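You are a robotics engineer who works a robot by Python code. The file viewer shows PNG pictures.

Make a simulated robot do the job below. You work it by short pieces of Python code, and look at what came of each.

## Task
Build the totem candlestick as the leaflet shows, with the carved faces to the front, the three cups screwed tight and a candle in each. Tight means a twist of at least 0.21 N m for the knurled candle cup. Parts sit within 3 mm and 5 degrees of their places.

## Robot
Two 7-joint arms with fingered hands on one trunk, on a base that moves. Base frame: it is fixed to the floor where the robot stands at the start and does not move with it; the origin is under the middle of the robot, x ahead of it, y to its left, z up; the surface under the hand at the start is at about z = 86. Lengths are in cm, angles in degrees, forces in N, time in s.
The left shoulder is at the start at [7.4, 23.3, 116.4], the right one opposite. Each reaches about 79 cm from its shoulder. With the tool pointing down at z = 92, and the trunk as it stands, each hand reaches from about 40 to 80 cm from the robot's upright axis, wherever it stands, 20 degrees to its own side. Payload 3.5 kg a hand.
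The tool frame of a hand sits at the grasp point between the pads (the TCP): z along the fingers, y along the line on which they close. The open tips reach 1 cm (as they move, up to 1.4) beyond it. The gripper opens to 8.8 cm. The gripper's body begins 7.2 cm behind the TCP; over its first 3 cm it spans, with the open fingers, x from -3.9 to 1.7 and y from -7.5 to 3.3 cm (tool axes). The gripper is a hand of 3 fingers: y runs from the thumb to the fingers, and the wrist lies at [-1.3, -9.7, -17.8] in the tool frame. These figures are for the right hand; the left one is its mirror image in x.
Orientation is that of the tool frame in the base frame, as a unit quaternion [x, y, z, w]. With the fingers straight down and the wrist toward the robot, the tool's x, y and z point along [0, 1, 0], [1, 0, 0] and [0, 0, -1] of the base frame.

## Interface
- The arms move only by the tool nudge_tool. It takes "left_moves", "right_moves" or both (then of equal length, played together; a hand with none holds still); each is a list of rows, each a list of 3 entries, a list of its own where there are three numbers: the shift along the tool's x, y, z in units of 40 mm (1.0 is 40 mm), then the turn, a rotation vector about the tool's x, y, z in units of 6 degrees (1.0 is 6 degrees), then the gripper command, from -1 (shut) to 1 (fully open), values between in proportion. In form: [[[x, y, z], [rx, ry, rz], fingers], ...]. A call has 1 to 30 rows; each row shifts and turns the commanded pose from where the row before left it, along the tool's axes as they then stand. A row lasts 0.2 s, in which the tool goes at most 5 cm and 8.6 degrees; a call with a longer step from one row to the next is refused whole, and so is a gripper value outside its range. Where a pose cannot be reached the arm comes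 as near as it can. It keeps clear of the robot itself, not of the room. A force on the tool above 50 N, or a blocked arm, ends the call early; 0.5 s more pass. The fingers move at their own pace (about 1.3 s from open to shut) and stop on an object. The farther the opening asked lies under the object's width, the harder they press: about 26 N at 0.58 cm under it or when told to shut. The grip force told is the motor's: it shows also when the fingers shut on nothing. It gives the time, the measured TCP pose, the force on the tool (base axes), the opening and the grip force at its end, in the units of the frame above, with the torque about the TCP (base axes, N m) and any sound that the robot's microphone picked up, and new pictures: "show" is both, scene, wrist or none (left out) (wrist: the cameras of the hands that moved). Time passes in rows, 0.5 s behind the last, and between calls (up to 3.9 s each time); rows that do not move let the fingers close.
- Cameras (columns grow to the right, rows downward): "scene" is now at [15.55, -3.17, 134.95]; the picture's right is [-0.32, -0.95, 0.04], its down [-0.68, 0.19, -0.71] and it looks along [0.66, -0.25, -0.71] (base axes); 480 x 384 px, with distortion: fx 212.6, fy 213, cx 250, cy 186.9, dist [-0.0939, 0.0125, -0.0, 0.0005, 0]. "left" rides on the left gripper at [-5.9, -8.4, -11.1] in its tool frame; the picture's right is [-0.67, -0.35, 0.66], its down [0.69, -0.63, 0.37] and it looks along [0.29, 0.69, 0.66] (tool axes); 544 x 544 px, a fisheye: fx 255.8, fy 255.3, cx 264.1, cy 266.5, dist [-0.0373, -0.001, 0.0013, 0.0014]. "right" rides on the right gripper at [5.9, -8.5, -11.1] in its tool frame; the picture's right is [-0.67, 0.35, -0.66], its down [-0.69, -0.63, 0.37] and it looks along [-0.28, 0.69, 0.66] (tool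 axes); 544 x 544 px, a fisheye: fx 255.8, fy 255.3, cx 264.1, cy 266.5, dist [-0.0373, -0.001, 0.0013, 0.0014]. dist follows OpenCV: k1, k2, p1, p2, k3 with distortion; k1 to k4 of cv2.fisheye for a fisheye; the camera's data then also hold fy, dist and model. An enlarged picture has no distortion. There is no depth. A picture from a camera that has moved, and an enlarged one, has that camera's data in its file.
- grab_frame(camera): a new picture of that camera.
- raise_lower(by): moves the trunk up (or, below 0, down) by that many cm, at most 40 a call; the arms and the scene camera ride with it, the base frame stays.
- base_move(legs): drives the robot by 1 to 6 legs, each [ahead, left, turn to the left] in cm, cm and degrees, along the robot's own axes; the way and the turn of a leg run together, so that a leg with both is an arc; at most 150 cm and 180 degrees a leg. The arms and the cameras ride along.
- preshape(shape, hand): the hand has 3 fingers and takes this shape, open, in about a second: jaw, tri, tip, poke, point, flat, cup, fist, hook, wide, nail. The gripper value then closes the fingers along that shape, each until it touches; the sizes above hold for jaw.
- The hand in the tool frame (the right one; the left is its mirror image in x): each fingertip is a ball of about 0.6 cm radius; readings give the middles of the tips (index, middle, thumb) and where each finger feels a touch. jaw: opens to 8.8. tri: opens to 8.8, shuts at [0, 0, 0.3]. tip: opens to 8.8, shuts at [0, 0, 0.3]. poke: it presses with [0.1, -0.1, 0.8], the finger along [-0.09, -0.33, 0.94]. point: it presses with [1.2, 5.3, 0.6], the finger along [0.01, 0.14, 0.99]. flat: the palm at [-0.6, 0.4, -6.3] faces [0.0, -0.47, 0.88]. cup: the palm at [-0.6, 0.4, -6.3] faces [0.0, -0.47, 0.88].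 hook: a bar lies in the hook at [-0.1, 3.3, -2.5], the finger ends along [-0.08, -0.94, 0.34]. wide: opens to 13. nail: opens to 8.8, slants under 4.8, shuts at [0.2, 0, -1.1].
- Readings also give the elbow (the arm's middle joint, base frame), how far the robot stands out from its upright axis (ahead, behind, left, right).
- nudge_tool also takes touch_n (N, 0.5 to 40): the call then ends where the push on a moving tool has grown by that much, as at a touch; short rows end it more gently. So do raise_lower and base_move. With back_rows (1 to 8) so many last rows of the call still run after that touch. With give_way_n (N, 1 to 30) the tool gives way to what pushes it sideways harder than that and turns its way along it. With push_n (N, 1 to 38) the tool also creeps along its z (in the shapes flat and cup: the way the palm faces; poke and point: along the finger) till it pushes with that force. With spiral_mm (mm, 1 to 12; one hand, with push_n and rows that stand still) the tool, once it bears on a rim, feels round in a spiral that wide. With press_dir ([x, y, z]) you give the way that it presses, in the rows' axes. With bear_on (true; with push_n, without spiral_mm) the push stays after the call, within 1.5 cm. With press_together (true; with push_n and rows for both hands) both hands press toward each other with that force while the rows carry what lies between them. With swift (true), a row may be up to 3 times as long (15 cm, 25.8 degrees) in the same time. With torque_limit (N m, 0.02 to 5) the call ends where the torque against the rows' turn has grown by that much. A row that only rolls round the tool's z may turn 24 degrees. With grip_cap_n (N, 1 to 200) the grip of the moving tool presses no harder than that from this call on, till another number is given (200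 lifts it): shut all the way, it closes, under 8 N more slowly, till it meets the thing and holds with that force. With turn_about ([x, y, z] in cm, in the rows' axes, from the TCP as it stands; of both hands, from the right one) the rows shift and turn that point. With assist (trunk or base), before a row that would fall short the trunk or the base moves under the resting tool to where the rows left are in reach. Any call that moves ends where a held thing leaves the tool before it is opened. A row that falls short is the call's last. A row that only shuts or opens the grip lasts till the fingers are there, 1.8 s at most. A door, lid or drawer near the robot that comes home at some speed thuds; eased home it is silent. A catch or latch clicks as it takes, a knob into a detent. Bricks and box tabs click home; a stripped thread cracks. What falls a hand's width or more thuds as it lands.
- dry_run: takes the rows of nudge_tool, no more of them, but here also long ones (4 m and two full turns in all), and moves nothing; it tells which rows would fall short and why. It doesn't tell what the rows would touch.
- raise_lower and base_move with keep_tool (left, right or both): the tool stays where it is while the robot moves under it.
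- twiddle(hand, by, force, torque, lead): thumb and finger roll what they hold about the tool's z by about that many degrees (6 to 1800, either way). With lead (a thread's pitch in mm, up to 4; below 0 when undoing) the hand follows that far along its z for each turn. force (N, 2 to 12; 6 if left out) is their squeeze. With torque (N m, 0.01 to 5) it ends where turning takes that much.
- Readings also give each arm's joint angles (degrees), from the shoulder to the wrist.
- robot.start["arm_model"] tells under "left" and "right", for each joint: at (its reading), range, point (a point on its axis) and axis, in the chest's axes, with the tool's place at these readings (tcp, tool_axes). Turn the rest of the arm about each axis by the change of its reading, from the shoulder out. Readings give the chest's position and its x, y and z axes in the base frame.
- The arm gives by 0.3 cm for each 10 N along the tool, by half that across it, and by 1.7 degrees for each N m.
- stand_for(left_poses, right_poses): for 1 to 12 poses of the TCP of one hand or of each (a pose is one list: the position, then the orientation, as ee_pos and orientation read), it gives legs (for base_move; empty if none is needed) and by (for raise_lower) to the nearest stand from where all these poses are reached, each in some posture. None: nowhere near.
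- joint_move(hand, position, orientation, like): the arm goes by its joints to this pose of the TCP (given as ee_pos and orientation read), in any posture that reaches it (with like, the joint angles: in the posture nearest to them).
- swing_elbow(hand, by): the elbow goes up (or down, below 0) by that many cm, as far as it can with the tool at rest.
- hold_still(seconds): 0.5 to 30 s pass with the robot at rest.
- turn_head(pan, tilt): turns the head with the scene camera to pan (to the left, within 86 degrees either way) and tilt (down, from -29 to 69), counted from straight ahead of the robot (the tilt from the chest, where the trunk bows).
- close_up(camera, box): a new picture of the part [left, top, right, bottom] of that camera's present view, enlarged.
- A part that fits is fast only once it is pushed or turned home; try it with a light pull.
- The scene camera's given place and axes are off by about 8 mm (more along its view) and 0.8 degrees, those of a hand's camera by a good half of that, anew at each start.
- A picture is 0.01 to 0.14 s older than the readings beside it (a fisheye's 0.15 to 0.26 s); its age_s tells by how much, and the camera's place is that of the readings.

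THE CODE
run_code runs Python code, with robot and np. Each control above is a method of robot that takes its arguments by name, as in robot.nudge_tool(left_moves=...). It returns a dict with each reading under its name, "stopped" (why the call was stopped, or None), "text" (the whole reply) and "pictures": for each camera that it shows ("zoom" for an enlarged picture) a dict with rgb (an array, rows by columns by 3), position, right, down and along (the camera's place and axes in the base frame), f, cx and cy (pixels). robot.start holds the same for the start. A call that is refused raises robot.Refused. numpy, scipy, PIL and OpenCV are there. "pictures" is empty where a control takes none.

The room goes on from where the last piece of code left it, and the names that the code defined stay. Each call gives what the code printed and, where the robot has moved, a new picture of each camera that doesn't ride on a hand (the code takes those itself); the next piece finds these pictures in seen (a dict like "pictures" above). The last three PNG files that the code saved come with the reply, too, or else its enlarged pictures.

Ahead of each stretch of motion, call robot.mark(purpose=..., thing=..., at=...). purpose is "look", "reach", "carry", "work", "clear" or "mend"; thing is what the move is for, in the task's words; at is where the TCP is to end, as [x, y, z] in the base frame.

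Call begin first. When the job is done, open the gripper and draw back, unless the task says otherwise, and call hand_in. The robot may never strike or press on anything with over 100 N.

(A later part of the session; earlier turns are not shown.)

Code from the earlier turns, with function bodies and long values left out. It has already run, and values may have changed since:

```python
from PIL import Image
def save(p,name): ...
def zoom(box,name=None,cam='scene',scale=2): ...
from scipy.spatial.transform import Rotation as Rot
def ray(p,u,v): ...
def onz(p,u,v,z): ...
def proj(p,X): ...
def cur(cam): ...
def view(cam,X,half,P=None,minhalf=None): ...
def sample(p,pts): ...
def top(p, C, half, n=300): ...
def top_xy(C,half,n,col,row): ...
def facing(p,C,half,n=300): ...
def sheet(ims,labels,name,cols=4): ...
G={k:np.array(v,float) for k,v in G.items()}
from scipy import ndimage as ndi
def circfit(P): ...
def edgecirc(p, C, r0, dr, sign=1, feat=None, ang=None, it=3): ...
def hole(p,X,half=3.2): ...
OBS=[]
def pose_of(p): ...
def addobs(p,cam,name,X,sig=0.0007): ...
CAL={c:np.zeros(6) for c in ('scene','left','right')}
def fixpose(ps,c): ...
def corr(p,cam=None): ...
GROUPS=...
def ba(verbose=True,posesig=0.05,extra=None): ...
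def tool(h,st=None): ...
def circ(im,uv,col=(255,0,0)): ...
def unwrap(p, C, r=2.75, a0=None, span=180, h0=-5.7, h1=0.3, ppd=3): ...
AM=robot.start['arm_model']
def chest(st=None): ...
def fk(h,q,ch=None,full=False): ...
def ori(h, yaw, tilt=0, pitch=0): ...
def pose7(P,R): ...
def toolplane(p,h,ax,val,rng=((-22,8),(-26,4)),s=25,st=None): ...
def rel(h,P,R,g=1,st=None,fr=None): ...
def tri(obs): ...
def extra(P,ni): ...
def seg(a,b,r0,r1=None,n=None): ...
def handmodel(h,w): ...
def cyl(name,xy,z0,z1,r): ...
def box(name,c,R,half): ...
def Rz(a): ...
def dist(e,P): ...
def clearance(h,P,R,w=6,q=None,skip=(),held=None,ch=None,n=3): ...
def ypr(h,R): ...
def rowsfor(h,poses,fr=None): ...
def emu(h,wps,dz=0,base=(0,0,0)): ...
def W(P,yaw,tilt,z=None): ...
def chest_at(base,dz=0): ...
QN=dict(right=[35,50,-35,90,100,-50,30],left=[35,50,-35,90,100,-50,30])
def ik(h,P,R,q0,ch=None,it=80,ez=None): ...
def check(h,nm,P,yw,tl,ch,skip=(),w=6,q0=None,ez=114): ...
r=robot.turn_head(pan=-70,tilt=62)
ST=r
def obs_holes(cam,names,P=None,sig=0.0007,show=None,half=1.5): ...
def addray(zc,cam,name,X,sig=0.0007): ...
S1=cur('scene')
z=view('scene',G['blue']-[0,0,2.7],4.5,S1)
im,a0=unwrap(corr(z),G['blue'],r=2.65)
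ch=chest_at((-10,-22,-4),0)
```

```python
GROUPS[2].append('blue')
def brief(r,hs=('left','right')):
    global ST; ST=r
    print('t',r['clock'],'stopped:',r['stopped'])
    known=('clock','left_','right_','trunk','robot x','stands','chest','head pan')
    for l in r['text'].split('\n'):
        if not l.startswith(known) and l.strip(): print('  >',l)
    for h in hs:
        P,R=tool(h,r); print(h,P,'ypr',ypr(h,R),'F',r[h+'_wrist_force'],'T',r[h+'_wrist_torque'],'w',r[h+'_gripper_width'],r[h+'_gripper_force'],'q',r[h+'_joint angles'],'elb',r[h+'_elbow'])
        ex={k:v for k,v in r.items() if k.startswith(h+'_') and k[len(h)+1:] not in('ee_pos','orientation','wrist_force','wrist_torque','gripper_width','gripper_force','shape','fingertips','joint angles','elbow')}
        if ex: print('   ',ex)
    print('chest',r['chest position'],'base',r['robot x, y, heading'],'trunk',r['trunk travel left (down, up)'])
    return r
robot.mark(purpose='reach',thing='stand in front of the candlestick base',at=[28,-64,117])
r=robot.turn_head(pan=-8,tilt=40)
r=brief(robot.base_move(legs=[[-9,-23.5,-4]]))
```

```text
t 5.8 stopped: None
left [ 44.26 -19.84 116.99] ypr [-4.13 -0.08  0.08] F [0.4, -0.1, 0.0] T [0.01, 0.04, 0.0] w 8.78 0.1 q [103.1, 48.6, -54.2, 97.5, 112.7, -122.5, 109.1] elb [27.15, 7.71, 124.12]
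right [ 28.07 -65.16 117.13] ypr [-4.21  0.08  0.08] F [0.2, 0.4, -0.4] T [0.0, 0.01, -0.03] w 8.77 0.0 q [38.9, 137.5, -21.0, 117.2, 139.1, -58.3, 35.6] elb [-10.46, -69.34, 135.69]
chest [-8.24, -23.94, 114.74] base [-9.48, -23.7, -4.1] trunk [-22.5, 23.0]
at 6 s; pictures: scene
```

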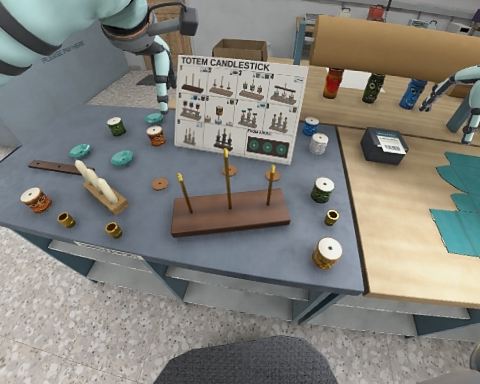

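```python
def ringfit(p,C,r0,search=0.35,step=0.01,rs=None,ang=None):
    # centre of a circle of about r0 with the strongest colour edge all round
    half=r0+search+0.15; n=int(2*half/step); im=ndi.gaussian_filter(top(p,C,half,n).astype(float),(2,2,0))
    gy,gx=np.gradient(im,axis=(0,1)); a=np.radians(np.arange(0,360,6) if ang is None else ang)
    best=(-1,)
    def score(c,r,rr):
        cc=np.atleast_1d(c)[:,None]-np.sin(a)*rr/step; ro=np.atleast_1d(r)[:,None]-np.cos(a)*rr/step
        g=sum((ndi.map_coordinates(gx[...,k],[ro,cc],order=1)*np.sin(a)+ndi.map_coordinates(gy[...,k],[ro,cc],order=1)*np.cos(a))**2 for k in range(3))
        return (g**0.25).mean(1)
    m=int(search/step); st_=max(1,m//18); cc,ro=np.meshgrid(np.arange(-m,m+1,st_)+(n-1)/2,np.arange(-m,m+1,st_)+(n-1)/2); cc,ro=cc.ravel(),ro.ravel()
    for rr in (rs if rs is not None else [r0]):
        s=score(cc,ro,rr); i=s.argmax()
        if s[i]>best[0]: best=(s[i],cc[i],ro[i],rr)
    from scipy.optimize import minimize
    f=minimize(lambda x:-score(x[0],x[1],x[2]*step)[0],[best[1],best[2],best[3]/step],method='Nelder-Mead',options=dict(initial_simplex=np.array([best[1],best[2],best[3]/step])+np.r_[np.zeros((1,3)),np.eye(3)]))
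    return top_xy(C,half,n,f.x[0],f.x[1]),f.x[2]*step,-f.fun
def drawc(im,C,half,c,r,col=(255,0,0)):
    n=im.shape[0]; a=np.linspace(0,2*np.pi,60); s=n/(2*half)
    return circ(im,np.c_[(n-1)/2-(c[1]+r*np.sin(a)-C[1])*s,(n-1)/2-(c[0]+r*np.cos(a)-C[0])*s],col)
def inview(cam,Pc,X,m=0):
    uv=proj(Pc,X)[0]
    return (8+m<uv[0]<472-m and 8+m<uv[1]<376-m) if cam=='scene' else np.hypot(*(uv-[264,266]))<262-m
def obs_tips(cam,names='LMR',P=None,add=True,search=0.4):
    P=P or cur(cam); Pc=corr(P,cam); ims=[];lab=[];out={}
    for s in names:
        k='tip'+s
        if not inview(cam,Pc,G[k]): continue
        zc=corr(view(cam,G[k],1.2,Pc)); C,r,sc=ringfit(zc,G[k],0.29,search)
        print(cam,k,'d',C[:2]-G[k][:2],round(r,3),round(sc,2)); out[k]=(zc,C)
        if add: addray(zc,cam,k,C)
        ims.append(drawc(top(zc,G[k],1.0,200),G[k],1.0,C,r)); lab.append(cam+k)
    return ims,lab,out
obs_holes('scene',['w1','w2','w3','green2','yellow','white','blue','red1','red2','green1','pan1','pan2','pan3'],show=None)
obs_holes('left',['w1','w2','w3','green2','red1','red2','green1','pan1','pan2'])
obs_holes('right',['w1','w2','w3','green2','yellow','white','blue'])
A=[];Lb=[];TO={}
for cam in ('scene','left','right'):
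    a,l,TO[cam]=obs_tips(cam,add=False); A+=a; Lb+=l
sheet(A,Lb,'a.png',3)
save(cur('left'),'l.png'); save(cur('right'),'r.png')
```

```text
scene w1 d [ 0.05 -0.03] 0.461 0.003 ok
scene w2 d [ 0.06 -0.07] 0.411 0.035 REJ
scene w3 d [0.6  0.06] 0.552 0.043 REJ
scene green2 d [ 0.06 -0.03] 0.462 0.003 ok
scene yellow d [ 0.05 -0.01] 0.462 0.002 ok
scene white d [ 0.07 -0.02] 0.463 0.008 ok
scene blue d [0.09 0.08] 0.46 0.008 ok
scene red1 d [ 0.07 -0.01] 0.461 0.007 ok
scene red2 d [ 0.01 -0.04] 0.462 0.003 ok
scene green1 d [ 0.06 -0.  ] 0.456 0.009 ok
scene pan1 d [ 0.02 -0.03] 0.463 0.007 ok
scene pan2 d [ 0.04 -0.05] 0.458 0.007 ok
scene pan3 d [ 0.07 -0.04] 0.456 0.011 ok
left w1 d [-0.13 -0.03] 0.457 0.003 ok
left w2 d [-0.12  0.08] 0.457 0.002 ok
left w3 d [-0.1  0.1] 0.454 0.004 ok
green2 out of view
left red1 d [-0.26 -0.05] 0.454 0.007 ok
left red2 d [-0.14 -0.28] 0.445 0.009 ok
left green1 d [-0.73  1.32] 0.461 0.095 REJ
left pan1 d [-0.2   0.75] 0.45 0.065 REJ
left pan2 d [-1.43 -0.  ] 0.305 0.045 REJ
w1 out of view
right w2 d [-0.16  0.18] 0.438 0.014 REJ
right w3 d [-0.13  0.23] 0.445 0.007 ok
right green2 d [-0.09  0.26] 0.455 0.003 ok
right yellow d [-0.05  0.3 ] 0.44 0.012 REJ
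right white d [-0.22  0.27] 0.45 0.008 ok
right blue d [-0.34  0.5 ] 0.448 0.01 ok
scene tipL d [0.04 0.02] 0.297 3.89
scene tipM d [0.07 0.02] 0.298 4.33
scene tipR d [0.07 0.02] 0.298 3.81
left tipL d [-0.35 -0.43] 0.273 4.14
left tipM d [-0.12  0.17] 0.297 4.47
left tipR d [-0.08  0.17] 0.297 3.58
right tipR d [-0.05  0.29] 0.294 2.3
at 6 s; pictures: a.png, l.png, r.png
```

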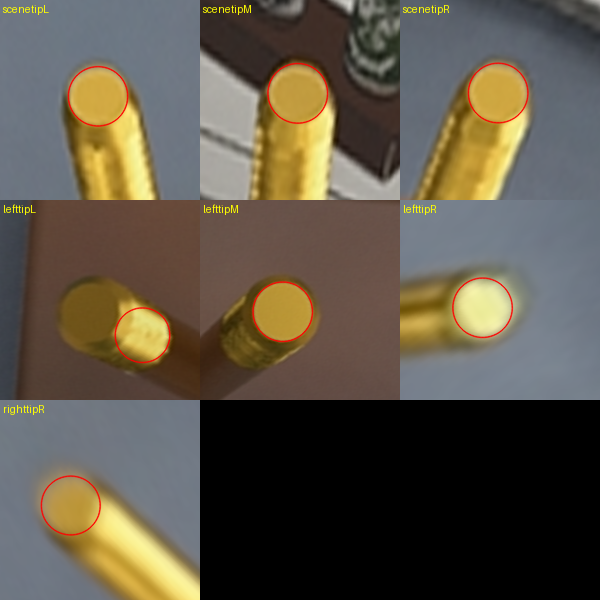

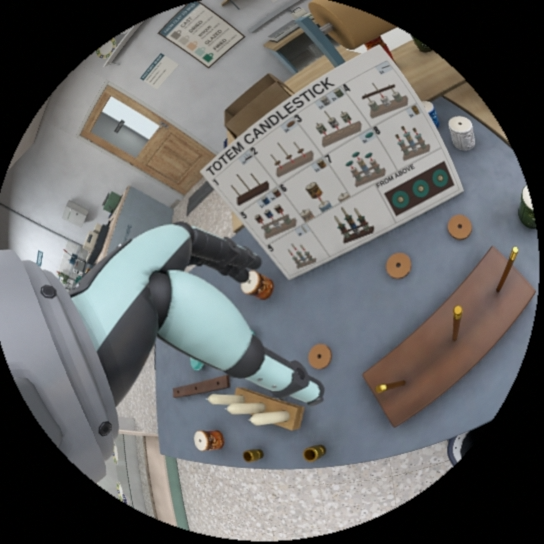

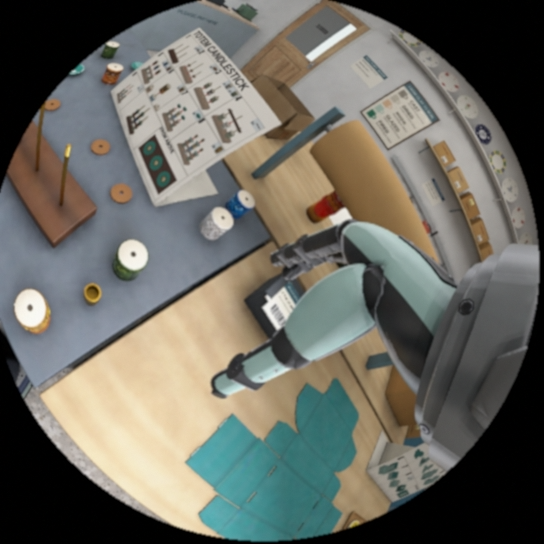

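```python
for cam,o in TO.items():
    for k,(zc,C) in o.items():
        if (cam,k)==('left','tipL'): C=top_xy(G[k],1.0,200,89,112)
        addray(zc,cam,k,C,0.0007 if cam=='scene' or k=='tipM' else 0.0015)
ba(['w1','w2','w3','tipL','tipM','tipR','white','blue','green2','footM'],extra=extra,posesig=0.07)
for s in 'LMR': cyl('rod'+s,G['tip'+s],88,G['tip'+s][2],0.4)
def state(h,st=None):
    st=st or ST; P,R=tool(h,st); return np.r_[P,ypr(h,R),GR[h]]
GR=dict(left=1.,right=1.)
def gval(w): return float(np.clip(2*w/8.8-1,-1,1))
def wp(P,yaw,tilt,g=None,z=None,pitch=0): return [P[0],P[1],P[2] if z is None else z,yaw,tilt,pitch,np.nan if g is None else g]
def path(h,wps,v=3.6,w=6.5,sm=0.8,start=None,n=None):
    Wp=[state(h) if start is None else np.array(start,float)]
    for x in wps:
        x=np.array(x,float)
        if np.isnan(x[6]): x[6]=Wp[-1][6]
        Wp.append(x)
    Wp=np.array(Wp); vs=np.broadcast_to(v,len(wps)); T=[0]
    for a,b,vv in zip(Wp[:-1],Wp[1:],vs):
        ang=np.degrees(Rot.from_matrix(ori(h,*a[3:6]).T@ori(h,*b[3:6])).magnitude())
        T.append(T[-1]+max(np.linalg.norm(b[:3]-a[:3])/vv,ang/w,1e-3))
    T=np.array(T); pad=2*sm; dt=0.02; t=np.arange(-pad,T[-1]+pad+dt,dt)
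    X=np.stack([np.interp(t,T,Wp[:,i]) for i in range(7)],1)
    if sm>0: X=ndi.gaussian_filter1d(X,sm/dt,axis=0,mode='nearest',truncate=2.0)
    t0,t1=-0.7*pad,T[-1]+0.7*pad; N=n or max(1,int(np.ceil(t1-t0))); ts=np.linspace(t0,t1,N+1)[1:]
    Y=np.stack([np.interp(ts,t,X[:,i]) for i in range(7)],1); Y[-1]=Wp[-1]
    return Y
def torows(h,Y,fr=None): return rowsfor(h,[(y[:3],ori(h,*y[3:6]),y[6]) for y in Y],fr)
def audit(h,Y,skip=(),held=None,ez=None,w=None,dry=True,q=None):
    q=np.array(ST[h+'_joint angles'] if q is None else q); worst={}
    for i,y in enumerate(Y):
        R=ori(h,*y[3:6]); q,e,m=ik(h,y[:3],R,q,ez=ez,it=25)
        for c,a,b in clearance(h,y[:3],R,w or (y[6]+1)*4.4,q,skip=skip,held=held,n=6):
            if (a,b) not in worst or c<worst[a,b][0]: worst[a,b]=(c,i)
    print(h,len(Y),'rows; end q',q.round(),'e',e.round(1),'elbow',fk(h,q,None,True)[2][3].round(),sorted([(c,a,b,i) for (a,b),(c,i) in worst.items()])[:6])
    if dry: print('   ',robot.dry_run(**{h+'_moves':torows(h,Y[-30:] if len(Y)>30 else Y)})['text'][:500])
    return q
for wps in ([wp(G['w3']+[-2,-2,0],-18,28,z=106),wp(G['w3'],-18,28,z=92)],):
    Y=path('right',wps); audit('right',Y,skip=('base',))
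    print(emu('right',[W(G['w3'],-18,28,106),W(G['w3'],-18,28),W(G['w3'],-18,28,106),W(G['tipR'],-18,28,106),W(G['tipR'],-18,28,89.3),W(G['tipR'],-18,28,108),W(G['w2'],10,28,108),W(G['w2'],10,28),W(G['w2'],10,28,112),W(G['tipM'],-28,28,112),W(G['tipM'],-28,28,89.3)]))
    print(emu('right',[W(G['green2'],-45,28,100),W(G['green2'],-45,28,90),W(G['green2'],-45,28,110),W(G['tipR'],-15,28,110),W(G['tipR'],-15,28,93),W(G['tipR'],-15,28,108),W(G['white'],-18,28,105),W(G['white'],-18,28,90),W(G['white'],-18,28,105),W(G['tipM'],-31,28,116),W(G['tipM'],-31,28,93)]))
    print(emu('left',[W(G['w1'],33,28,102),W(G['w1'],33,28),W(G['w1'],33,28,106),W(G['tipL'],10,28,106),W(G['tipL'],10,28,89.3)]))
```

```text
scene [-0.52  0.47  0.43] [-0.45  0.2   0.19] sd [0.07 0.09 0.09] [0.13 0.15 0.19]
left [ 0.06 -0.06  0.35] [-0.13 -0.28 -0.03] sd [0.1  0.09 0.1 ] [0.14 0.14 0.21]
right [-0.05  0.24 -0.51] [-0.26 -0.14 -0.38] sd [0.09 0.1  0.09] [0.18 0.12 0.19]
blue [ 70.23 -65.33  91.62] sd [0.22 0.17 0.23]
footM [ 38.29 -28.69  88.8 ] sd [0.14 0.12 0.25]
green2 [ 39.11 -55.25  91.62] sd [0.16 0.13 0.23]
tipL [ 39.08 -18.74 102.95] sd [0.13 0.11 0.22]
tipM [ 38.27 -28.7  108.44] sd [0.13 0.12 0.22]
tipR [ 37.47 -38.66 102.94] sd [0.14 0.12 0.22]
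w1 [53.34 -9.3  86.72] sd [0.14 0.12 0.23]
w2 [ 54.83 -31.04  86.72] sd [0.15 0.13 0.23]
w3 [ 49.93 -44.01  86.72] sd [0.16 0.13 0.23]
white [ 59.46 -63.64  91.62] sd [0.2  0.16 0.23]
cost 36.45875463297829 n 87 worst [('right', 'footL', np.float64(1.7)), ('right', 'c4', np.float64(1.5)), ('scene', 'c4', np.float64(1.1)), ('right', 'footM', np.float64(1.1)), ('right', 'c1', np.float64(0.8))] pose noise 0.074
right 15 rows; end q [-65. 146.  53.  92.  52. -21. 134.] e 14.6 elbow [ 12. -68. 126.] [(2.9, 'cam', 'rodR', 14), (3.9, 'fing', 'leaflet', 14), (6.5, 'body', 'rodR', 14), (7.0, 'fore', 'rodR', 14), (7.1, 'body', 'base', 14), (7.1, 'fing', 'rodR', 10)]
    every row is in reach
right fingertips at the last pose, as now bent (base frame): [[54.6, -45.0, 92.2], [54.3, -46.1, 91.5], [45.0, -42.4, 92.1]]
every row is in reach
every row is in reach
every row is in reach
at 6 s; pictures: scene
```

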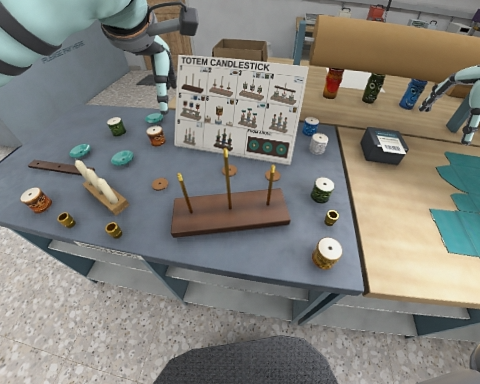

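```python
robot.mark(purpose='reach',thing='washer for the right rod',at=[*map(float,G['w3'][:2]),86.9])
r=brief(robot.preshape(shape='tip',hand='right'),['right']); print(r['right_fingertips'])
def go(h,Y,**kw):
    rows=torows(h,Y); r=None
    for i in range(0,len(rows),30):
        r=robot.nudge_tool(**{h+'_moves':rows[i:i+30]},**kw)
        if r['stopped']: break
    GR[h]=float(Y[-1][6]); brief(r,[h]); P,R=tool(h); print('   off target',P-Y[-1][:3],ypr(h,R)-Y[-1][3:6]); return r
Y=path('right',[wp(G['w3']+[-3,-6,0],-14,22,gval(6.4),z=108),wp(G['w3']+[0,-0.5,0],-14,28,z=96)])
audit('right',Y,skip=('base',))
r=go('right',Y); print(r['right_fingertips'])
save(cur('right'),'r.png')
```

```text
t 6.7 stopped: None
right [ 28.01 -65.16 117.08] ypr [-4.21  0.08  0.08] F [0.0, -0.5, 0.4] T [0.03, -0.03, 0.02] w 8.6 0.1 q [39.1, 137.6, -21.1, 117.3, 139.2, -58.3, 35.5] elb [-10.11, -68.93, 135.8]
chest [-8.18, -23.79, 114.72] base [-9.47, -23.67, -4.1] trunk [-22.5, 23.0]
[[-0.02, 4.74, 0.18], [-0.83, -0.29, -3.58], [-0.03, -4.97, 0.13]]
right 14 rows; end q [-65. 146.  56.  90.  78. -20. 102.] e 10.7 elbow [ 12. -68. 126.] [(6.0, 'cam', 'rodR', 13), (6.7, 'fing', 'leaflet', 13), (8.5, 'body', 'rodR', 13), (9.0, 'fing', 'rodR', 12), (9.6, 'body', 'leaflet', 13), (10.0, 'fore', 'rodR', 13)]
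    right hand would fall short: row 11, 12, 13, 14 (row 11: joint 1, 2 at its end (1 is at the shoulder); short by 1.8 cm and 1.0 degrees; another posture of the arm reaches the last pose; with assist the robot looks for a place from which the rows are in reach)
right fingertips at the last pose, as now bent (base frame): [[54.5, -45.6, 96.0], [49.0, -46.7, 99.0], [45.0, -43.2, 96.1]]
t 10.0 stopped: None
  > right hand out of reach, approached as far as the arm can: row 11 (row 11: joint 1, 2 at its end (1 is at the shoulder); short by 1.9 cm and 1.0 degrees)
  > right joints allow a turn about the tool's z of: [0.0, -10.0]
right [ 47.97 -47.77 103.33] ypr [-13.99  24.57   0.14] F [0.0, 0.9, 0.3] T [0.0, -0.01, 0.02] w 6.34 0.0 q [-66.0, 146.5, 70.7, 92.9, 97.2, -38.5, 84.2] elb [12.04, -67.32, 126.59]
chest [-8.19, -23.96, 115.04] base [-9.47, -23.68, -4.1] trunk [-22.5, 23.0]
   off target [-1.96 -3.26  7.33] [ 0.01 -3.43  0.14]
[[-0.01, 3.86, 0.35], [-0.71, -0.25, -3.96], [-0.03, -3.91, 0.17]]
at 10 s; pictures: scene, r.png
```

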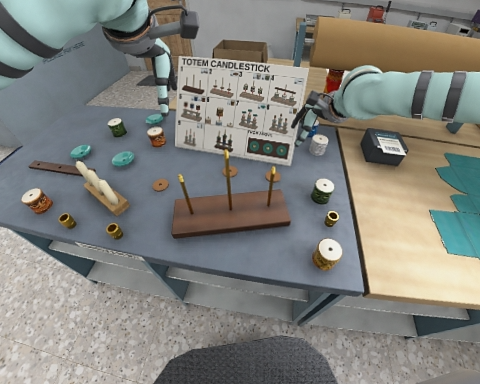

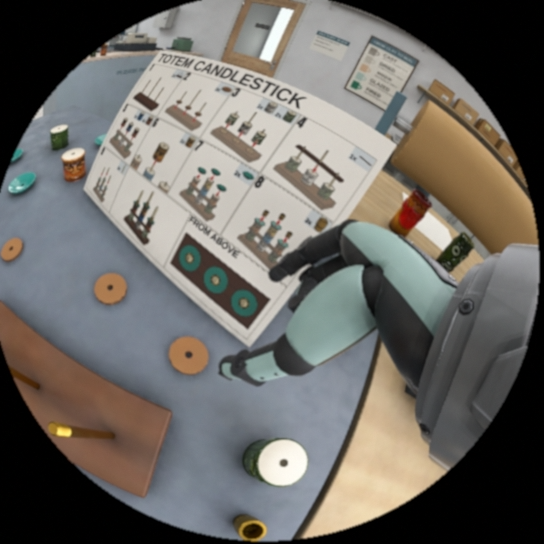

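```python
obs_holes('right',['w1','w2','w3','green2','red1'])
A,Lb,o=obs_tips('right',add=False); sheet(A,Lb,'a.png')
qa=np.array(ST['right_joint angles'])
for tgt,ez in [(wp(G['w3']+[-2,-4,0],-14,26,z=104),116),(wp(G['w3']+[-4,-10,0],-14,24,z=110),120),(wp(G['w3']+[-2,-4,0],-14,26,z=104),124)]:
    qb,e,m=ik('right',np.array(tgt[:3]),ori('right',*tgt[3:5]),[85,60,-90,95,70,-40,100],ez=ez); print(qb.round(),e)
    for s in np.linspace(0,1,11):
        q=qa+s*(qb-qa); P,R,pts,_=fk('right',q,full=True); print(round(s,1),P.round(),pts[3].round(),ypr('right',R).round(),clearance('right',P,R,6.4,q,n=2))
```

```text
right w1 d [-0.07  0.07] 0.456 0.003 ok
right w2 d [-0.05  0.03] 0.458 0.003 ok
right w3 d [-0.05 -0.01] 0.461 0.001 ok
right green2 d [-0.09 -0.05] 0.459 0.002 ok
right red1 d [0.05 0.19] 0.405 0.025 REJ
Traceback (most recent call last):
  File "code25", line 3, in <module>
    A,Lb,o=obs_tips('right',add=False); sheet(A,Lb,'a.png')
                                        ~~~~~^^^^^^^^^^^^^^
  File "code7", line 32, in sheet
    h,w=ims[0].shape[:2]; rows=(len(ims)+cols-1)//cols
        ~~~^^^
IndexError: list index out of range
at 10 s; pictures: 233_zoom.png, 234_zoom.png, 235_zoom.png
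```

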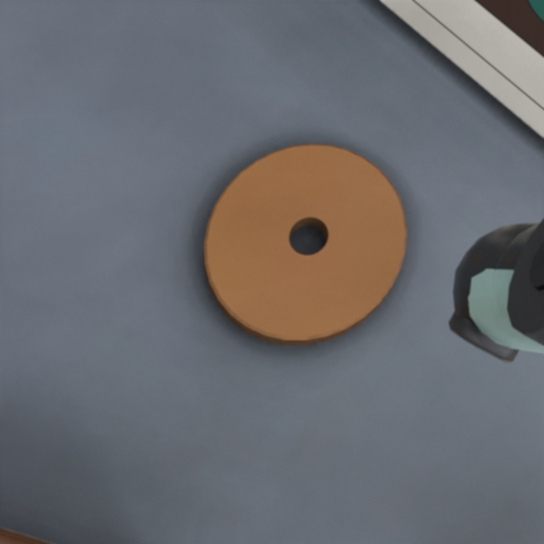

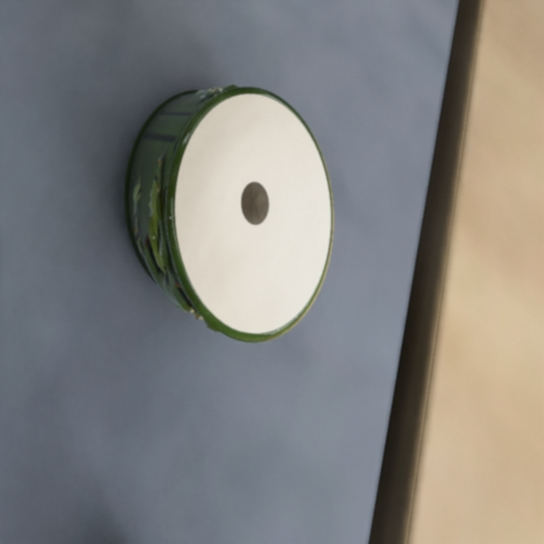

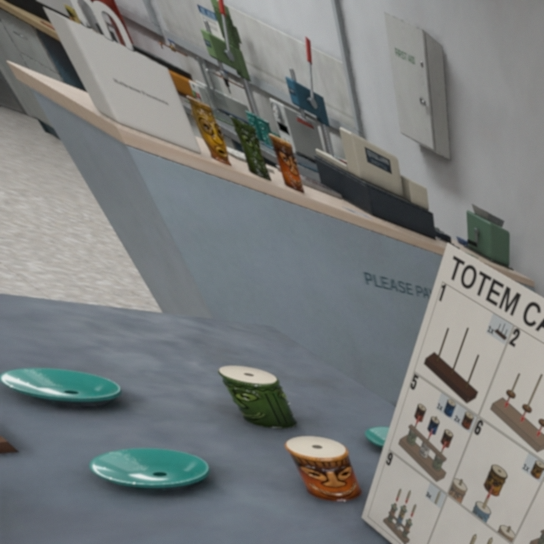

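```python
def nopic(): Image.new('RGB',(8,8)).save('none.png')
qa=np.array(ST['right_joint angles'])
for tgt,ez in [(wp(G['w3']+[-2,-4,0],-14,26,z=104),116),(wp(G['w3']+[-4,-10,0],-14,24,z=110),120),(wp(G['w3']+[-2,-4,0],-14,26,z=104),124)]:
    qb,e,m=ik('right',np.array(tgt[:3]),ori('right',*tgt[3:5]),[85,60,-90,95,70,-40,100],ez=ez); print(qb.round(),e)
    for s in np.linspace(0,1,11):
        q=qa+s*(qb-qa); P,R,pts,_=fk('right',q,full=True); print(round(s,1),P.round(),pts[3].round(),ypr('right',R).round(),clearance('right',P,R,6.4,q,n=2))
```

```text
[ 75.  71. -56. 103.  88. -67.  91.] 0.00044314070914858286
0.0 [ 48. -48. 103.] [ 12. -67. 127.] [-14.  24.  -0.] [(9.5, 'fing', 'rodR'), (10.8, 'fing', 'leaflet')]
0.1 [ 48. -57. 109.] [  8. -69. 130.] [-19.  19.  -7.] [(12.1, 'fing', 'leaflet'), (16.1, 'fing', 'green2')]
0.2 [ 46. -65. 113.] [  4. -71. 131.] [-26.  18. -13.] [(18.5, 'fing', 'leaflet'), (20.8, 'fing', 'green2')]
0.3 [ 43. -72. 115.] [ -0. -73. 130.] [-33.  20. -15.] [(21.5, 'fing', 'coasters'), (22.3, 'upper', 'table')]
0.4 [ 41. -77. 115.] [ -3. -75. 128.] [-38.  23. -14.] [(21.1, 'fing', 'coasters'), (22.1, 'upper', 'table')]
0.5 [ 40. -78. 112.] [ -4. -77. 124.] [-42.  27. -11.] [(18.7, 'fing', 'coasters'), (22.1, 'upper', 'table')]
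0.6 [ 40. -77. 109.] [ -3. -78. 121.] [-43.  30.  -6.] [(15.3, 'fing', 'coasters'), (21.4, 'body', 'coasters')]
0.7 [ 43. -72. 106.] [ -0. -78. 118.] [-41.  32.  -2.] [(12.2, 'fing', 'coasters'), (17.6, 'fing', 'green2')]
0.8 [ 45. -65. 104.] [  4. -77. 116.] [-35.  33.   1.] [(12.9, 'fing', 'green2'), (13.7, 'fing', 'coasters')]
0.9 [ 47. -57. 104.] [  9. -75. 115.] [-25.  31.   2.] [(10.3, 'fing', 'leaflet'), (11.4, 'fing', 'green2')]
1.0 [ 48. -48. 104.] [ 14. -72. 117.] [-14.  26.   0.] [(9.8, 'fing', 'rodR'), (10.8, 'fing', 'leaflet')]
[ 81.  82. -56. 102. 102. -70.  81.] 0.00036062060879482925
0.0 [ 48. -48. 103.] [ 12. -67. 127.] [-14.  24.  -0.] [(9.5, 'fing', 'rodR'), (10.8, 'fing', 'leaflet')]
0.1 [ 48. -56. 109.] [  8. -69. 130.] [-18.  19.  -7.] [(12.1, 'fing', 'leaflet'), (16.3, 'fing', 'green2')]
0.2 [ 46. -64. 114.] [  4. -70. 132.] [-24.  17. -12.] [(17.5, 'fing', 'leaflet'), (21.1, 'fing', 'green2')]
0.3 [ 44. -70. 117.] [  0. -72. 131.] [-30.  18. -15.] [(22.3, 'upper', 'table'), (23.3, 'fing', 'coasters')]
0.4 [ 41. -74. 117.] [ -3. -74. 130.] [-35.  21. -15.] [(22.1, 'upper', 'table'), (23.8, 'fing', 'coasters')]
0.5 [ 40. -77. 116.] [ -4. -76. 127.] [-38.  24. -12.] [(22.0, 'upper', 'table'), (22.6, 'fing', 'coasters')]
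0.6 [ 40. -76. 114.] [ -4. -77. 124.] [-39.  28.  -8.] [(20.2, 'fing', 'coasters'), (22.1, 'upper', 'table')]
0.7 [ 41. -73. 112.] [ -2. -77. 121.] [-37.  30.  -4.] [(17.7, 'fing', 'coasters'), (22.3, 'upper', 'table')]
0.8 [ 43. -68. 110.] [  2. -77. 120.] [-31.  30.  -1.] [(17.2, 'fing', 'coasters'), (19.1, 'fing', 'green2')]
0.9 [ 45. -61. 110.] [  6. -76. 119.] [-24.  29.   0.] [(15.7, 'fing', 'leaflet'), (17.3, 'fing', 'green2')]
1.0 [ 46. -54. 110.] [ 10. -74. 121.] [-14.  24.   0.] [(13.8, 'fing', 'leaflet'), (15.6, 'fing', 'rodR')]
[101.  76. -91. 103.  89. -47.  92.] 0.0012541279862438549
0.0 [ 48. -48. 103.] [ 12. -67. 127.] [-14.  24.  -0.] [(9.5, 'fing', 'rodR'), (10.8, 'fing', 'leaflet')]
0.1 [ 48. -57. 109.] [  8. -69. 130.] [-19.  19.  -8.] [(12.2, 'fing', 'leaflet'), (16.3, 'fing', 'green2')]
0.2 [ 46. -66. 114.] [  3. -71. 132.] [-26.  19. -13.] [(18.9, 'fing', 'leaflet'), (21.3, 'fing', 'coasters')]
0.3 [ 43. -73. 116.] [ -1. -73. 131.] [-33.  22. -16.] [(21.5, 'fing', 'coasters'), (22.2, 'upper', 'table')]
0.4 [ 41. -77. 115.] [ -3. -75. 129.] [-39.  27. -14.] [(20.7, 'fing', 'coasters'), (22.1, 'upper', 'table')]
0.5 [ 40. -78. 112.] [ -4. -76. 125.] [-43.  32. -10.] [(17.7, 'fing', 'coasters'), (22.1, 'upper', 'table')]
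0.6 [ 42. -75. 108.] [ -2. -77. 122.] [-43.  36.  -4.] [(13.9, 'fing', 'coasters'), (19.8, 'body', 'coasters')]
0.7 [ 44. -70. 105.] [  1. -77. 120.] [-40.  38.   0.] [(11.8, 'fing', 'coasters'), (15.8, 'fing', 'green2')]
0.8 [ 47. -62. 104.] [  5. -76. 119.] [-33.  37.   3.] [(12.1, 'fing', 'green2'), (12.9, 'fing', 'white')]
0.9 [ 48. -54. 104.] [ 10. -74. 121.] [-24.  34.   2.] [(9.4, 'fing', 'leaflet'), (11.7, 'fing', 'green2')]
1.0 [ 48. -48. 104.] [ 13. -71. 124.] [-14.  26.  -0.] [(9.8, 'fing', 'rodR'), (10.8, 'fing', 'leaflet')]
at 10 s; pictures: none, as the robot has not moved
```

```python
Pa=tool('right')[0]
for y in (-56,-60,-64,-68,-72):
  for x in (40,46):
    tgt=np.array([x,y,107.]); qb,e,m=ik('right',tgt,ori('right',-20,26),[75,70,-60,100,85,-60,90],ez=117)
    Ps=np.array([fk('right',qa+s*(qb-qa))[0] for s in np.linspace(0,1,21)])
    d=tgt-Pa; t=np.clip((Ps-Pa)@d/(d@d),0,1); dev=np.linalg.norm(Ps-Pa-t[:,None]*d,axis=1).max()
    cl=min(clearance('right',*fk('right',qa+s*(qb-qa)),6.4,qa+s*(qb-qa),n=1)[0] for s in np.linspace(0.1,1,10))
    print(tgt,qb.round(),dev.round(1),Ps[:,2].min().round(1),cl)
```

```text
[ 40. -56. 107.] [ 54.  88. -32. 117.  95. -71.  92.] 16.8 103.5 (11.9, 'fing', 'leaflet')
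[ 46. -56. 107.] [ 68.  81. -46. 104.  95. -70.  87.] 23.2 103.5 (11.9, 'fing', 'leaflet')
[ 40. -60. 107.] [ 46.  91. -25. 112.  99. -68.  83.] 13.7 103.5 (11.7, 'fing', 'leaflet')
[ 46. -60. 107.] [ 65.  84. -43.  99.  99. -67.  78.] 20.6 103.5 (11.8, 'fing', 'leaflet')
[ 40. -64. 107.] [ 39.  93. -19. 107. 104. -66.  73.] 11.4 103.5 (11.6, 'fing', 'leaflet')
[ 46. -64. 107.] [ 61.  85. -40.  94. 104. -65.  69.] 18.6 103.5 (11.6, 'fing', 'leaflet')
[ 40. -68. 107.] [ 34.  93. -14. 100. 109. -65.  63.] 10.0 103.5 (11.4, 'fing', 'leaflet')
[ 46. -68. 107.] [ 59.  87. -39.  88. 109. -65.  59.] 17.2 103.5 (11.5, 'fing', 'leaflet')
[ 40. -72. 107.] [ 32.  94. -13.  93. 115. -64.  53.] 9.4 103.5 (11.2, 'fing', 'leaflet')
[ 46. -72. 107.] [ 59.  87. -38.  80. 115. -65.  50.] 16.5 103.5 (11.4, 'fing', 'leaflet')
at 10 s; pictures: none, as the robot has not moved
```

```python
tgt=np.array([41,-56,107.]); Rt=ori('right',-20,26); qb,e,m=ik('right',tgt,Rt,[60,80,-45,110,90,-65,92],ez=116); print(qb)
robot.mark(purpose='mend',thing='right arm posture on the way to the washer',at=list(map(float,tgt)))
r=brief(robot.joint_move(hand='right',position=list(map(float,tgt)),orientation=list(map(float,Rot.from_matrix(Rt).as_quat())),like=list(map(float,qb))),['right'])
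obs_holes('right',['w1','w2','w3','green2','white'])
A,Lb,o=obs_tips('right',add=False); 
save(cur('right'),'r.png')
def ok(h,Y):
    t=robot.dry_run(**{h+'_moves':torows(h,Y[::max(1,(len(Y)+29)//30)] if len(Y)>30 else Y)})['text']
    if not t.startswith('every row'): print('DRY:',t[:400]); return False
    return True
Y=path('right',[wp(G['w3']+[-1,-3,0],-14,28,z=100),wp(G['w3'],-14,28,z=91)])
audit('right',Y,skip=('base',))
```

```text
[ 54.28  85.5  -30.65 114.62  95.04 -73.65  91.96]
t 13.3 stopped: None
right [ 41.02 -56.01 106.84] ypr [-20.15  26.18   0.34] F [0.6, 0.7, 0.7] T [0.01, 0.02, -0.02] w 6.34 0.1 q [53.8, 86.0, -29.9, 115.2, 95.4, -73.7, 92.3] elb [5.02, -76.29, 116.98]
chest [-8.21, -23.84, 115.06] base [-9.47, -23.68, -4.0] trunk [-22.5, 23.0]
right w1 d [0.2  0.23] 0.459 0.006 ok
right w2 d [0.22 0.09] 0.453 0.006 ok
right w3 d [0.21 0.01] 0.458 0.003 ok
right green2 d [ 0.19 -0.07] 0.46 0.001 ok
right white d [-0.67 -1.31] 0.435 0.031 REJ
right tipR d [ 0.01 -0.49] 0.267 2.78
right 9 rows; end q [ 55.  51. -44.  95.  65. -65.  88.] e 0.0 elbow [ 15. -68. 104.] [(2.8, 'cam', 'rodR', 8), (4.5, 'fing', 'leaflet', 8), (6.2, 'body', 'base', 8), (6.5, 'body', 'green2', 8), (7.2, 'body', 'rodR', 8), (7.4, 'body', 'leaflet', 8)]
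    every row is in reach
right fingertips at the last pose, as now bent (base frame): [[53.7, -44.9, 90.9], [49.1, -46.4, 94.3], [46.2, -43.1, 90.9]]
at 13 s; pictures: scene, r.png
```

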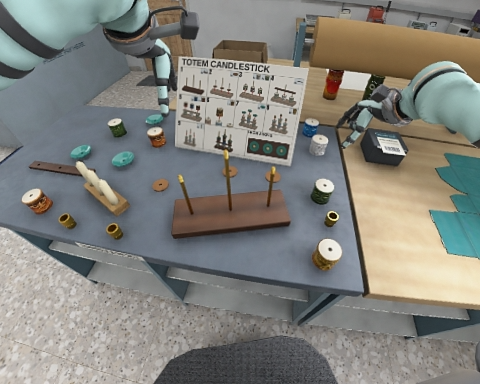

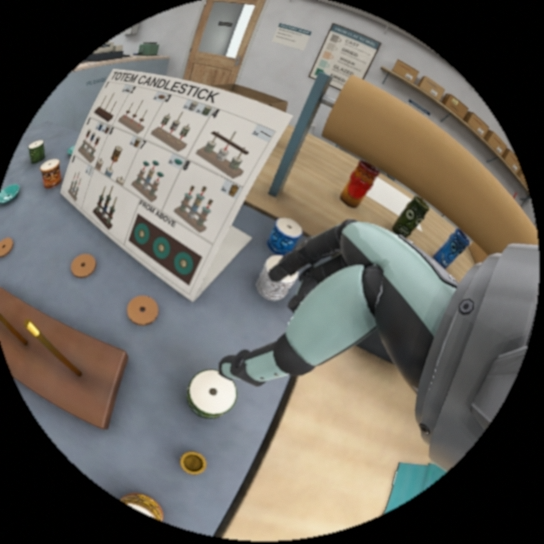

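```python
def camintool(h,p=None):
    p=p or cur(h); P,R=tool(h); ps=pose_of(p); return R.T@(ps['o']-P),np.degrees(Rot.from_matrix(R.T@ps['R']).as_rotvec())
CT=dict(left=[camintool('left')],right=[camintool('right')]); print(CT)
robot.mark(purpose='reach',thing='washer for the right rod',at=[*map(float,G['w3'][:2]),86.9])
Y=path('right',[wp(G['w3']+[-1,-3,0],-14,28,gval(5.6),z=100),wp(G['w3'],-14,28,z=90.5)])
if ok('right',Y): r=go('right',Y); print(r['right_fingertips'])
CT['right'].append(camintool('right')); print(CT['right'][-1])
obs_holes('right',['w1','w2','w3'])
obs_holes('scene',['w1','green2','yellow'])
z=corr(view('right',G['w3']+[0,0,2],7)); Image.fromarray(z['rgb']).save('a.png')
z=corr(view('scene',G['w3']+[0,0,4],9)); Image.fromarray(z['rgb']).resize((720,576)).save('b.png')
```

```text
{'left': [(array([ -5.88,  -8.52, -10.99]), array([ -41.56,  -46.75, -130.86]))], 'right': [(array([  5.93,  -8.39, -11.2 ]), array([-41.62,  47.08, 130.76]))]}
t 15.7 stopped: None
  > right joints allow a turn about the tool's z of: [70.0, -30.0]
right [ 50.17 -43.95  90.63] ypr [-13.89  27.81  -0.33] F [-0.3, 0.9, 0.7] T [0.01, 0.0, -0.03] w 5.69 0.0 q [54.4, 51.4, -43.8, 96.0, 64.2, -65.2, 89.2] elb [15.22, -67.79, 103.81]
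chest [-8.06, -23.88, 115.17] base [-9.47, -23.68, -4.1] trunk [-22.5, 23.0]
   off target [0.24 0.06 0.13] [ 0.11 -0.19 -0.33]
[[0.01, 3.32, 0.3], [-0.71, -0.25, -3.96], [0.03, -3.51, 0.28]]
(array([  5.84,  -8.59, -11.13]), array([-41.55,  46.9 , 130.8 ]))
w1 out of view
right w2 d [-0.09 -0.09] 0.459 0.002 ok
right w3 d [-0.02 -0.06] 0.452 0.01 ok
scene w1 d [ 0.02 -0.03] 0.464 0.003 ok
scene green2 d [-0.01 -0.05] 0.462 0.003 ok
scene yellow d [ 0.   -0.05] 0.462 0.003 ok
at 16 s; pictures: scene, a.png, b.png
```

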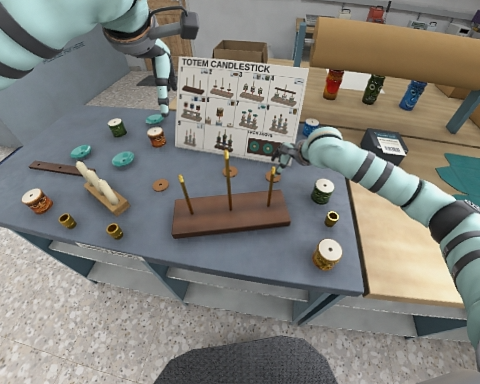

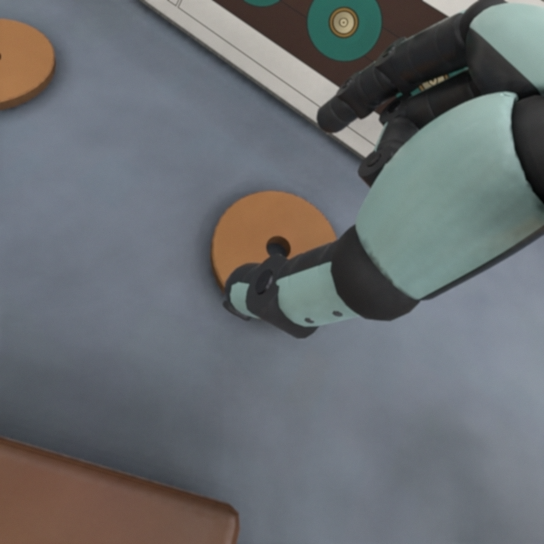

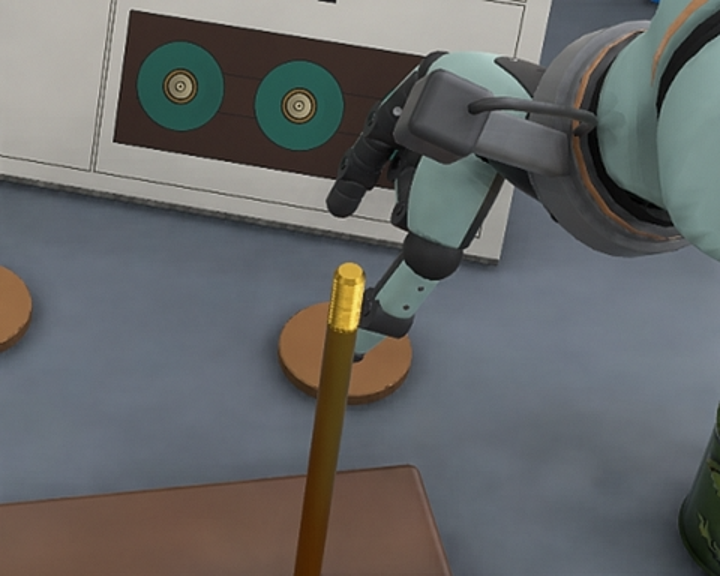

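```python
EST={}
def nomcam(h):
    a=[c[0] for c in CT[h]]+[np.array([5.9 if h=='right' else -5.9,-8.47,-11.1])]*3
    return np.mean(a,0),Rot.from_rotvec(np.radians([c[1] for c in CT[h]])).mean().as_matrix()
def rawtool(h,st=None):
    st=st or ST; return np.array(st[h+'_ee_pos']),Rot.from_quat(st[h+'_orientation']).as_matrix()
def tool(h,st=None): return rawtool(h,st) if (st is not None or h not in EST) else EST[h]
def update(h,pred=None):
    P,R=rawtool(h); ps=pose_of(cur(h)); CT[h].append((R.T@(ps['o']-P),np.degrees(Rot.from_matrix(R.T@ps['R']).as_rotvec())))
    t,Rc_=nomcam(h); R2=ps['R']@Rc_.T; Rm=Rot.from_matrix([R,R2]).mean().as_matrix(); Pm=(P+ps['o']-Rm@t)/2
    if pred is not None and np.linalg.norm(pred[0]-Pm)<0.5:
        Pm=0.6*Pm+0.4*pred[0]; Rm=Rot.from_matrix([Rm,pred[1]]).mean([.7,.3]).as_matrix()
    EST[h]=(Pm,Rm)
def state(h):
    P,R=tool(h); return np.r_[P,ypr(h,R),GR[h]]
def go(h,Y,quiet=False,**kw):
    rows=torows(h,Y); r=None
    for i in range(0,len(rows),30):
        r=robot.nudge_tool(**{h+'_moves':rows[i:i+30]},**kw)
        if r['stopped']: break
    GR[h]=float(Y[-1][6]); brief(r,[h]); free=not r['stopped'] and 'push_n' not in kw
    update(h,(Y[-1][:3],ori(h,*Y[-1][3:6])) if free else None)
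    P,R=tool(h); print('   est',P,'off target',P-Y[-1][:3],ypr(h,R)-Y[-1][3:6]); return r
def line(h,dzs,g=None,dxy=(0,0),fr=None):
    s=state(h); Y=[]; tot=np.abs(dzs).sum() or 1; acc=0
    for i,dz in enumerate(dzs):
        s=s.copy(); s[2]+=dz
        if i==0: s[:2]+=dxy
        if g is not None: s[6]=g
        Y.append(s)
    return np.array(Y)
def descend(h,xy,zs,yaw=None,tilt=None,g=None,nxy=1):
    s=state(h); e=s.copy(); e[:2]=xy; e[5]=0
    if yaw is not None: e[3]=yaw
    if tilt is not None: e[4]=tilt
    if g is not None: e[6]=g
    Y=[]
    for i,z in enumerate(zs):
        y=s+(e-s)*min(1,(i+1)/nxy); y[2]=z; Y.append(y)
    return np.array(Y)
update('right'); update('left')
GP=np.array([0,-0.1,0.29])
xy=(G['w3']-ori('right',-14,28)@GP)[:2]
r=go('right',descend('right',xy,[89.8,89,88.3,87.8,87.5,87.3,87.15,87.0,86.85,86.7,86.55,86.4],-14,28,nxy=2),touch_n=2.5)
print(r['text'])
z=corr(view('right',G['w3'],4)); Image.fromarray(z['rgb']).save('a.png')
z=corr(view('scene',G['w3']+[0,0,1],4)); Image.fromarray(z['rgb']).resize((720,576)).save('b.png')
```

```text
t 18.6 stopped: stopped in row 10 (right hand): the force on the tool changed by as much as was asked; the commanded pose now lies on the row's line, as far along as the tool got
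  > right joints allow a turn about the tool's z of: [80.0, -30.0]
  > stopped in row 10 (right hand): the force on the tool changed by as much as was asked; the commanded pose now lies on the row's line, as far along as the tool got
right [ 49.92 -44.18  87.01] ypr [-14.32  27.83   0.37] F [0.0, 0.3, -0.4] T [-0.01, 0.01, -0.02] w 5.69 0.0 q [51.3, 49.5, -44.6, 93.2, 60.7, -60.9, 86.8] elb [14.29, -67.54, 102.44]
chest [-8.05, -23.88, 115.16] base [-9.47, -23.68, -4.1] trunk [-22.8, 22.7]
   est [ 49.96 -44.25  87.02] off target [-0.04 -0.08  0.62] [-0.34 -0.19  0.39]
clock: 18.6
left_ee_pos: [44.3, -19.83, 117.13]
left_orientation: [0.732, 0.681, 0.0, -0.001]
left_wrist_force: [-0.7, -0.2, 0.5]
left_wrist_torque: [0.0, 0.04, 0.05]
left_gripper_width: 8.78
left_gripper_force: 0.2
left_shape: jaw
left_fingertips: [[-0.52, 4.89, 0.24], [0.84, 5.04, 0.31], [0.09, -5.0, 0.07]]
left_joint angles: [102.6, 48.6, -54.2, 97.9, 112.4, -122.4, 109.3]
left_elbow: [27.48, 7.77, 124.24]
right_ee_pos: [49.92, -44.18, 87.01]
right_orientation: [0.766, 0.596, 0.188, -0.15]
right_wrist_force: [0.0, 0.3, -0.4]
right_wrist_torque: [-0.01, 0.01, -0.02]
right_gripper_width: 5.69
right_gripper_force: 0.0
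right_shape: tip
right_fingertips: [[0.01, 3.32, 0.3], [-0.71, -0.25, -3.96], [0.03, -3.51, 0.28]]
right_joint angles: [51.3, 49.5, -44.6, 93.2, 60.7, -60.9, 86.8]
right_elbow: [14.29, -67.54, 102.44]
right joints allow a turn about the tool's z of: [80.0, -30.0]
trunk travel left (down, up): [-22.8, 22.7]
robot x, y, heading: [-9.47, -23.68, -4.1]
stands out: [65.5, 25.5, 40.9, 49.6]
chest position: [-8.05, -23.88, 115.16]
chest axes: [[0.9875, -0.0716, -0.1401], [0.0724, 0.9974, 0.0005], [0.1397, -0.0106, 0.9901]]
head pan, tilt: [-8.0, 40.1]
stopped in row 10 (right hand): the force on the tool changed by as much as was asked; the commanded pose now lies on the row's line, as far along as the tool got
at 19 s; pictures: scene, a.png, b.png
```

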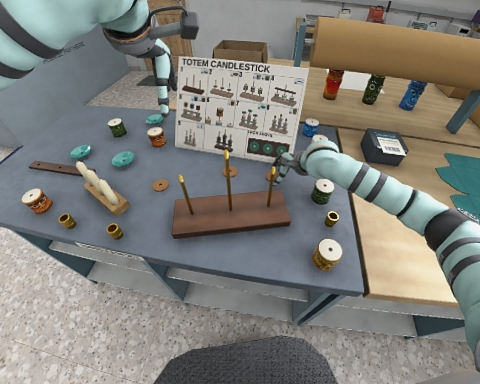

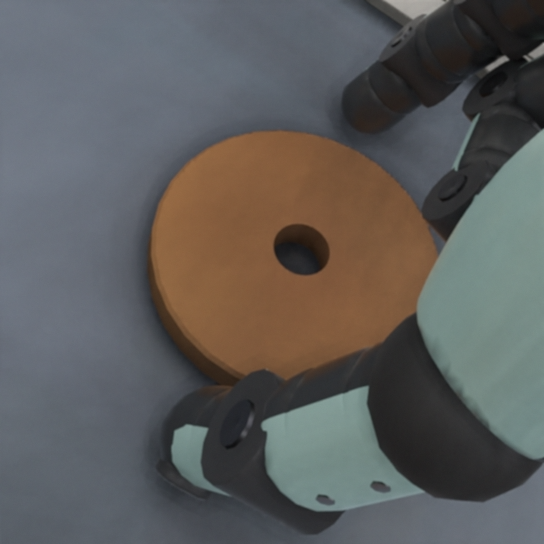

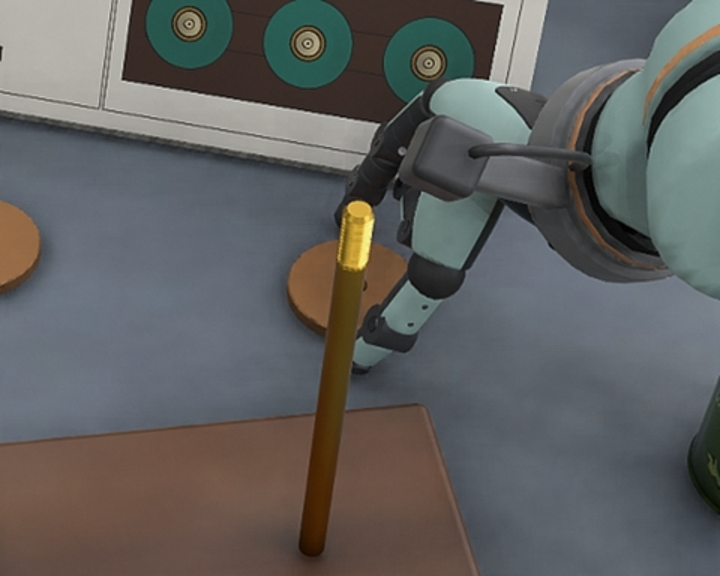

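```python
def truecam(h):
    t,Rc_=nomcam(h); c=CAL[h]; return t+Rc_@c[3:],Rc_@Rot.from_rotvec(c[:3]).as_matrix()
def hview(h,X,half):
    # hand picture placed by the fused tool pose
    z=view(h,X,half,hfix(h,cur(h))); return hfix(h,z)
def hfix(h,p):
    P,R=tool(h); t,Rc_=truecam(h); Rw=R@Rc_; q=dict(p); q.update(position=P+R@t,right=Rw[:,0],down=Rw[:,1],along=Rw[:,2],raw=p); return q
zc=hview('right',G['w3'],3.5); C,rr,e=hole(zc,G['w3'],1.5); P,R=tool('right'); print(C,rr,e,'in tool',R.T@(C-P))
def down_dir(h): return list(map(float,tool(h)[1].T@np.array([0,0,-1.])))
robot.mark(purpose='reach',thing='washer for the right rod',at=list(map(float,P)))
r=go('right',line('right',[0],g=-1),grip_cap_n=7,push_n=2,press_dir=down_dir('right')); print(r['right_fingertips'])
zc=hview('right',G['w3'],3.5); C,rr,e=hole(zc,G['w3'],1.5); P,R=tool('right'); print(C,rr,e,'in tool',R.T@(C-P))
Image.fromarray(zc['rgb']).save('a.png')
```

```text
[ 49.99 -44.09  86.72] 0.4645901502088773 0.0008316377719350121 in tool [ 0.01 -0.01  0.34]
t 20.1 stopped: None
  > right joints allow a turn about the tool's z of: [80.0, -30.0]
right [ 49.82 -44.37  87.18] ypr [-14.28  28.01   0.22] F [-0.1, 0.6, 6.5] T [-0.01, -0.04, -0.01] w 3.73 5.7 q [51.3, 49.5, -44.6, 93.1, 60.7, -60.7, 86.6] elb [14.29, -67.54, 102.44]
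    {'right_touch': [[-0.05, 2.01, 0.69], None, [-0.08, -2.48, 0.68]]}
chest [-8.06, -23.85, 115.07] base [-9.47, -23.68, -4.1] trunk [-22.8, 22.7]
   est [ 49.88 -44.36  87.07] off target [-0.08 -0.11  0.05] [ 0.06  0.16 -0.17]
[[0.07, 2.15, 0.29], [-0.66, -0.28, -4.4], [0.1, -2.54, 0.26]]
[ 49.81 -44.15  86.72] 0.4651240880282461 0.0007729667505855242 in tool [ 0.   -0.11  0.4 ]
at 20 s; pictures: scene, a.png
```

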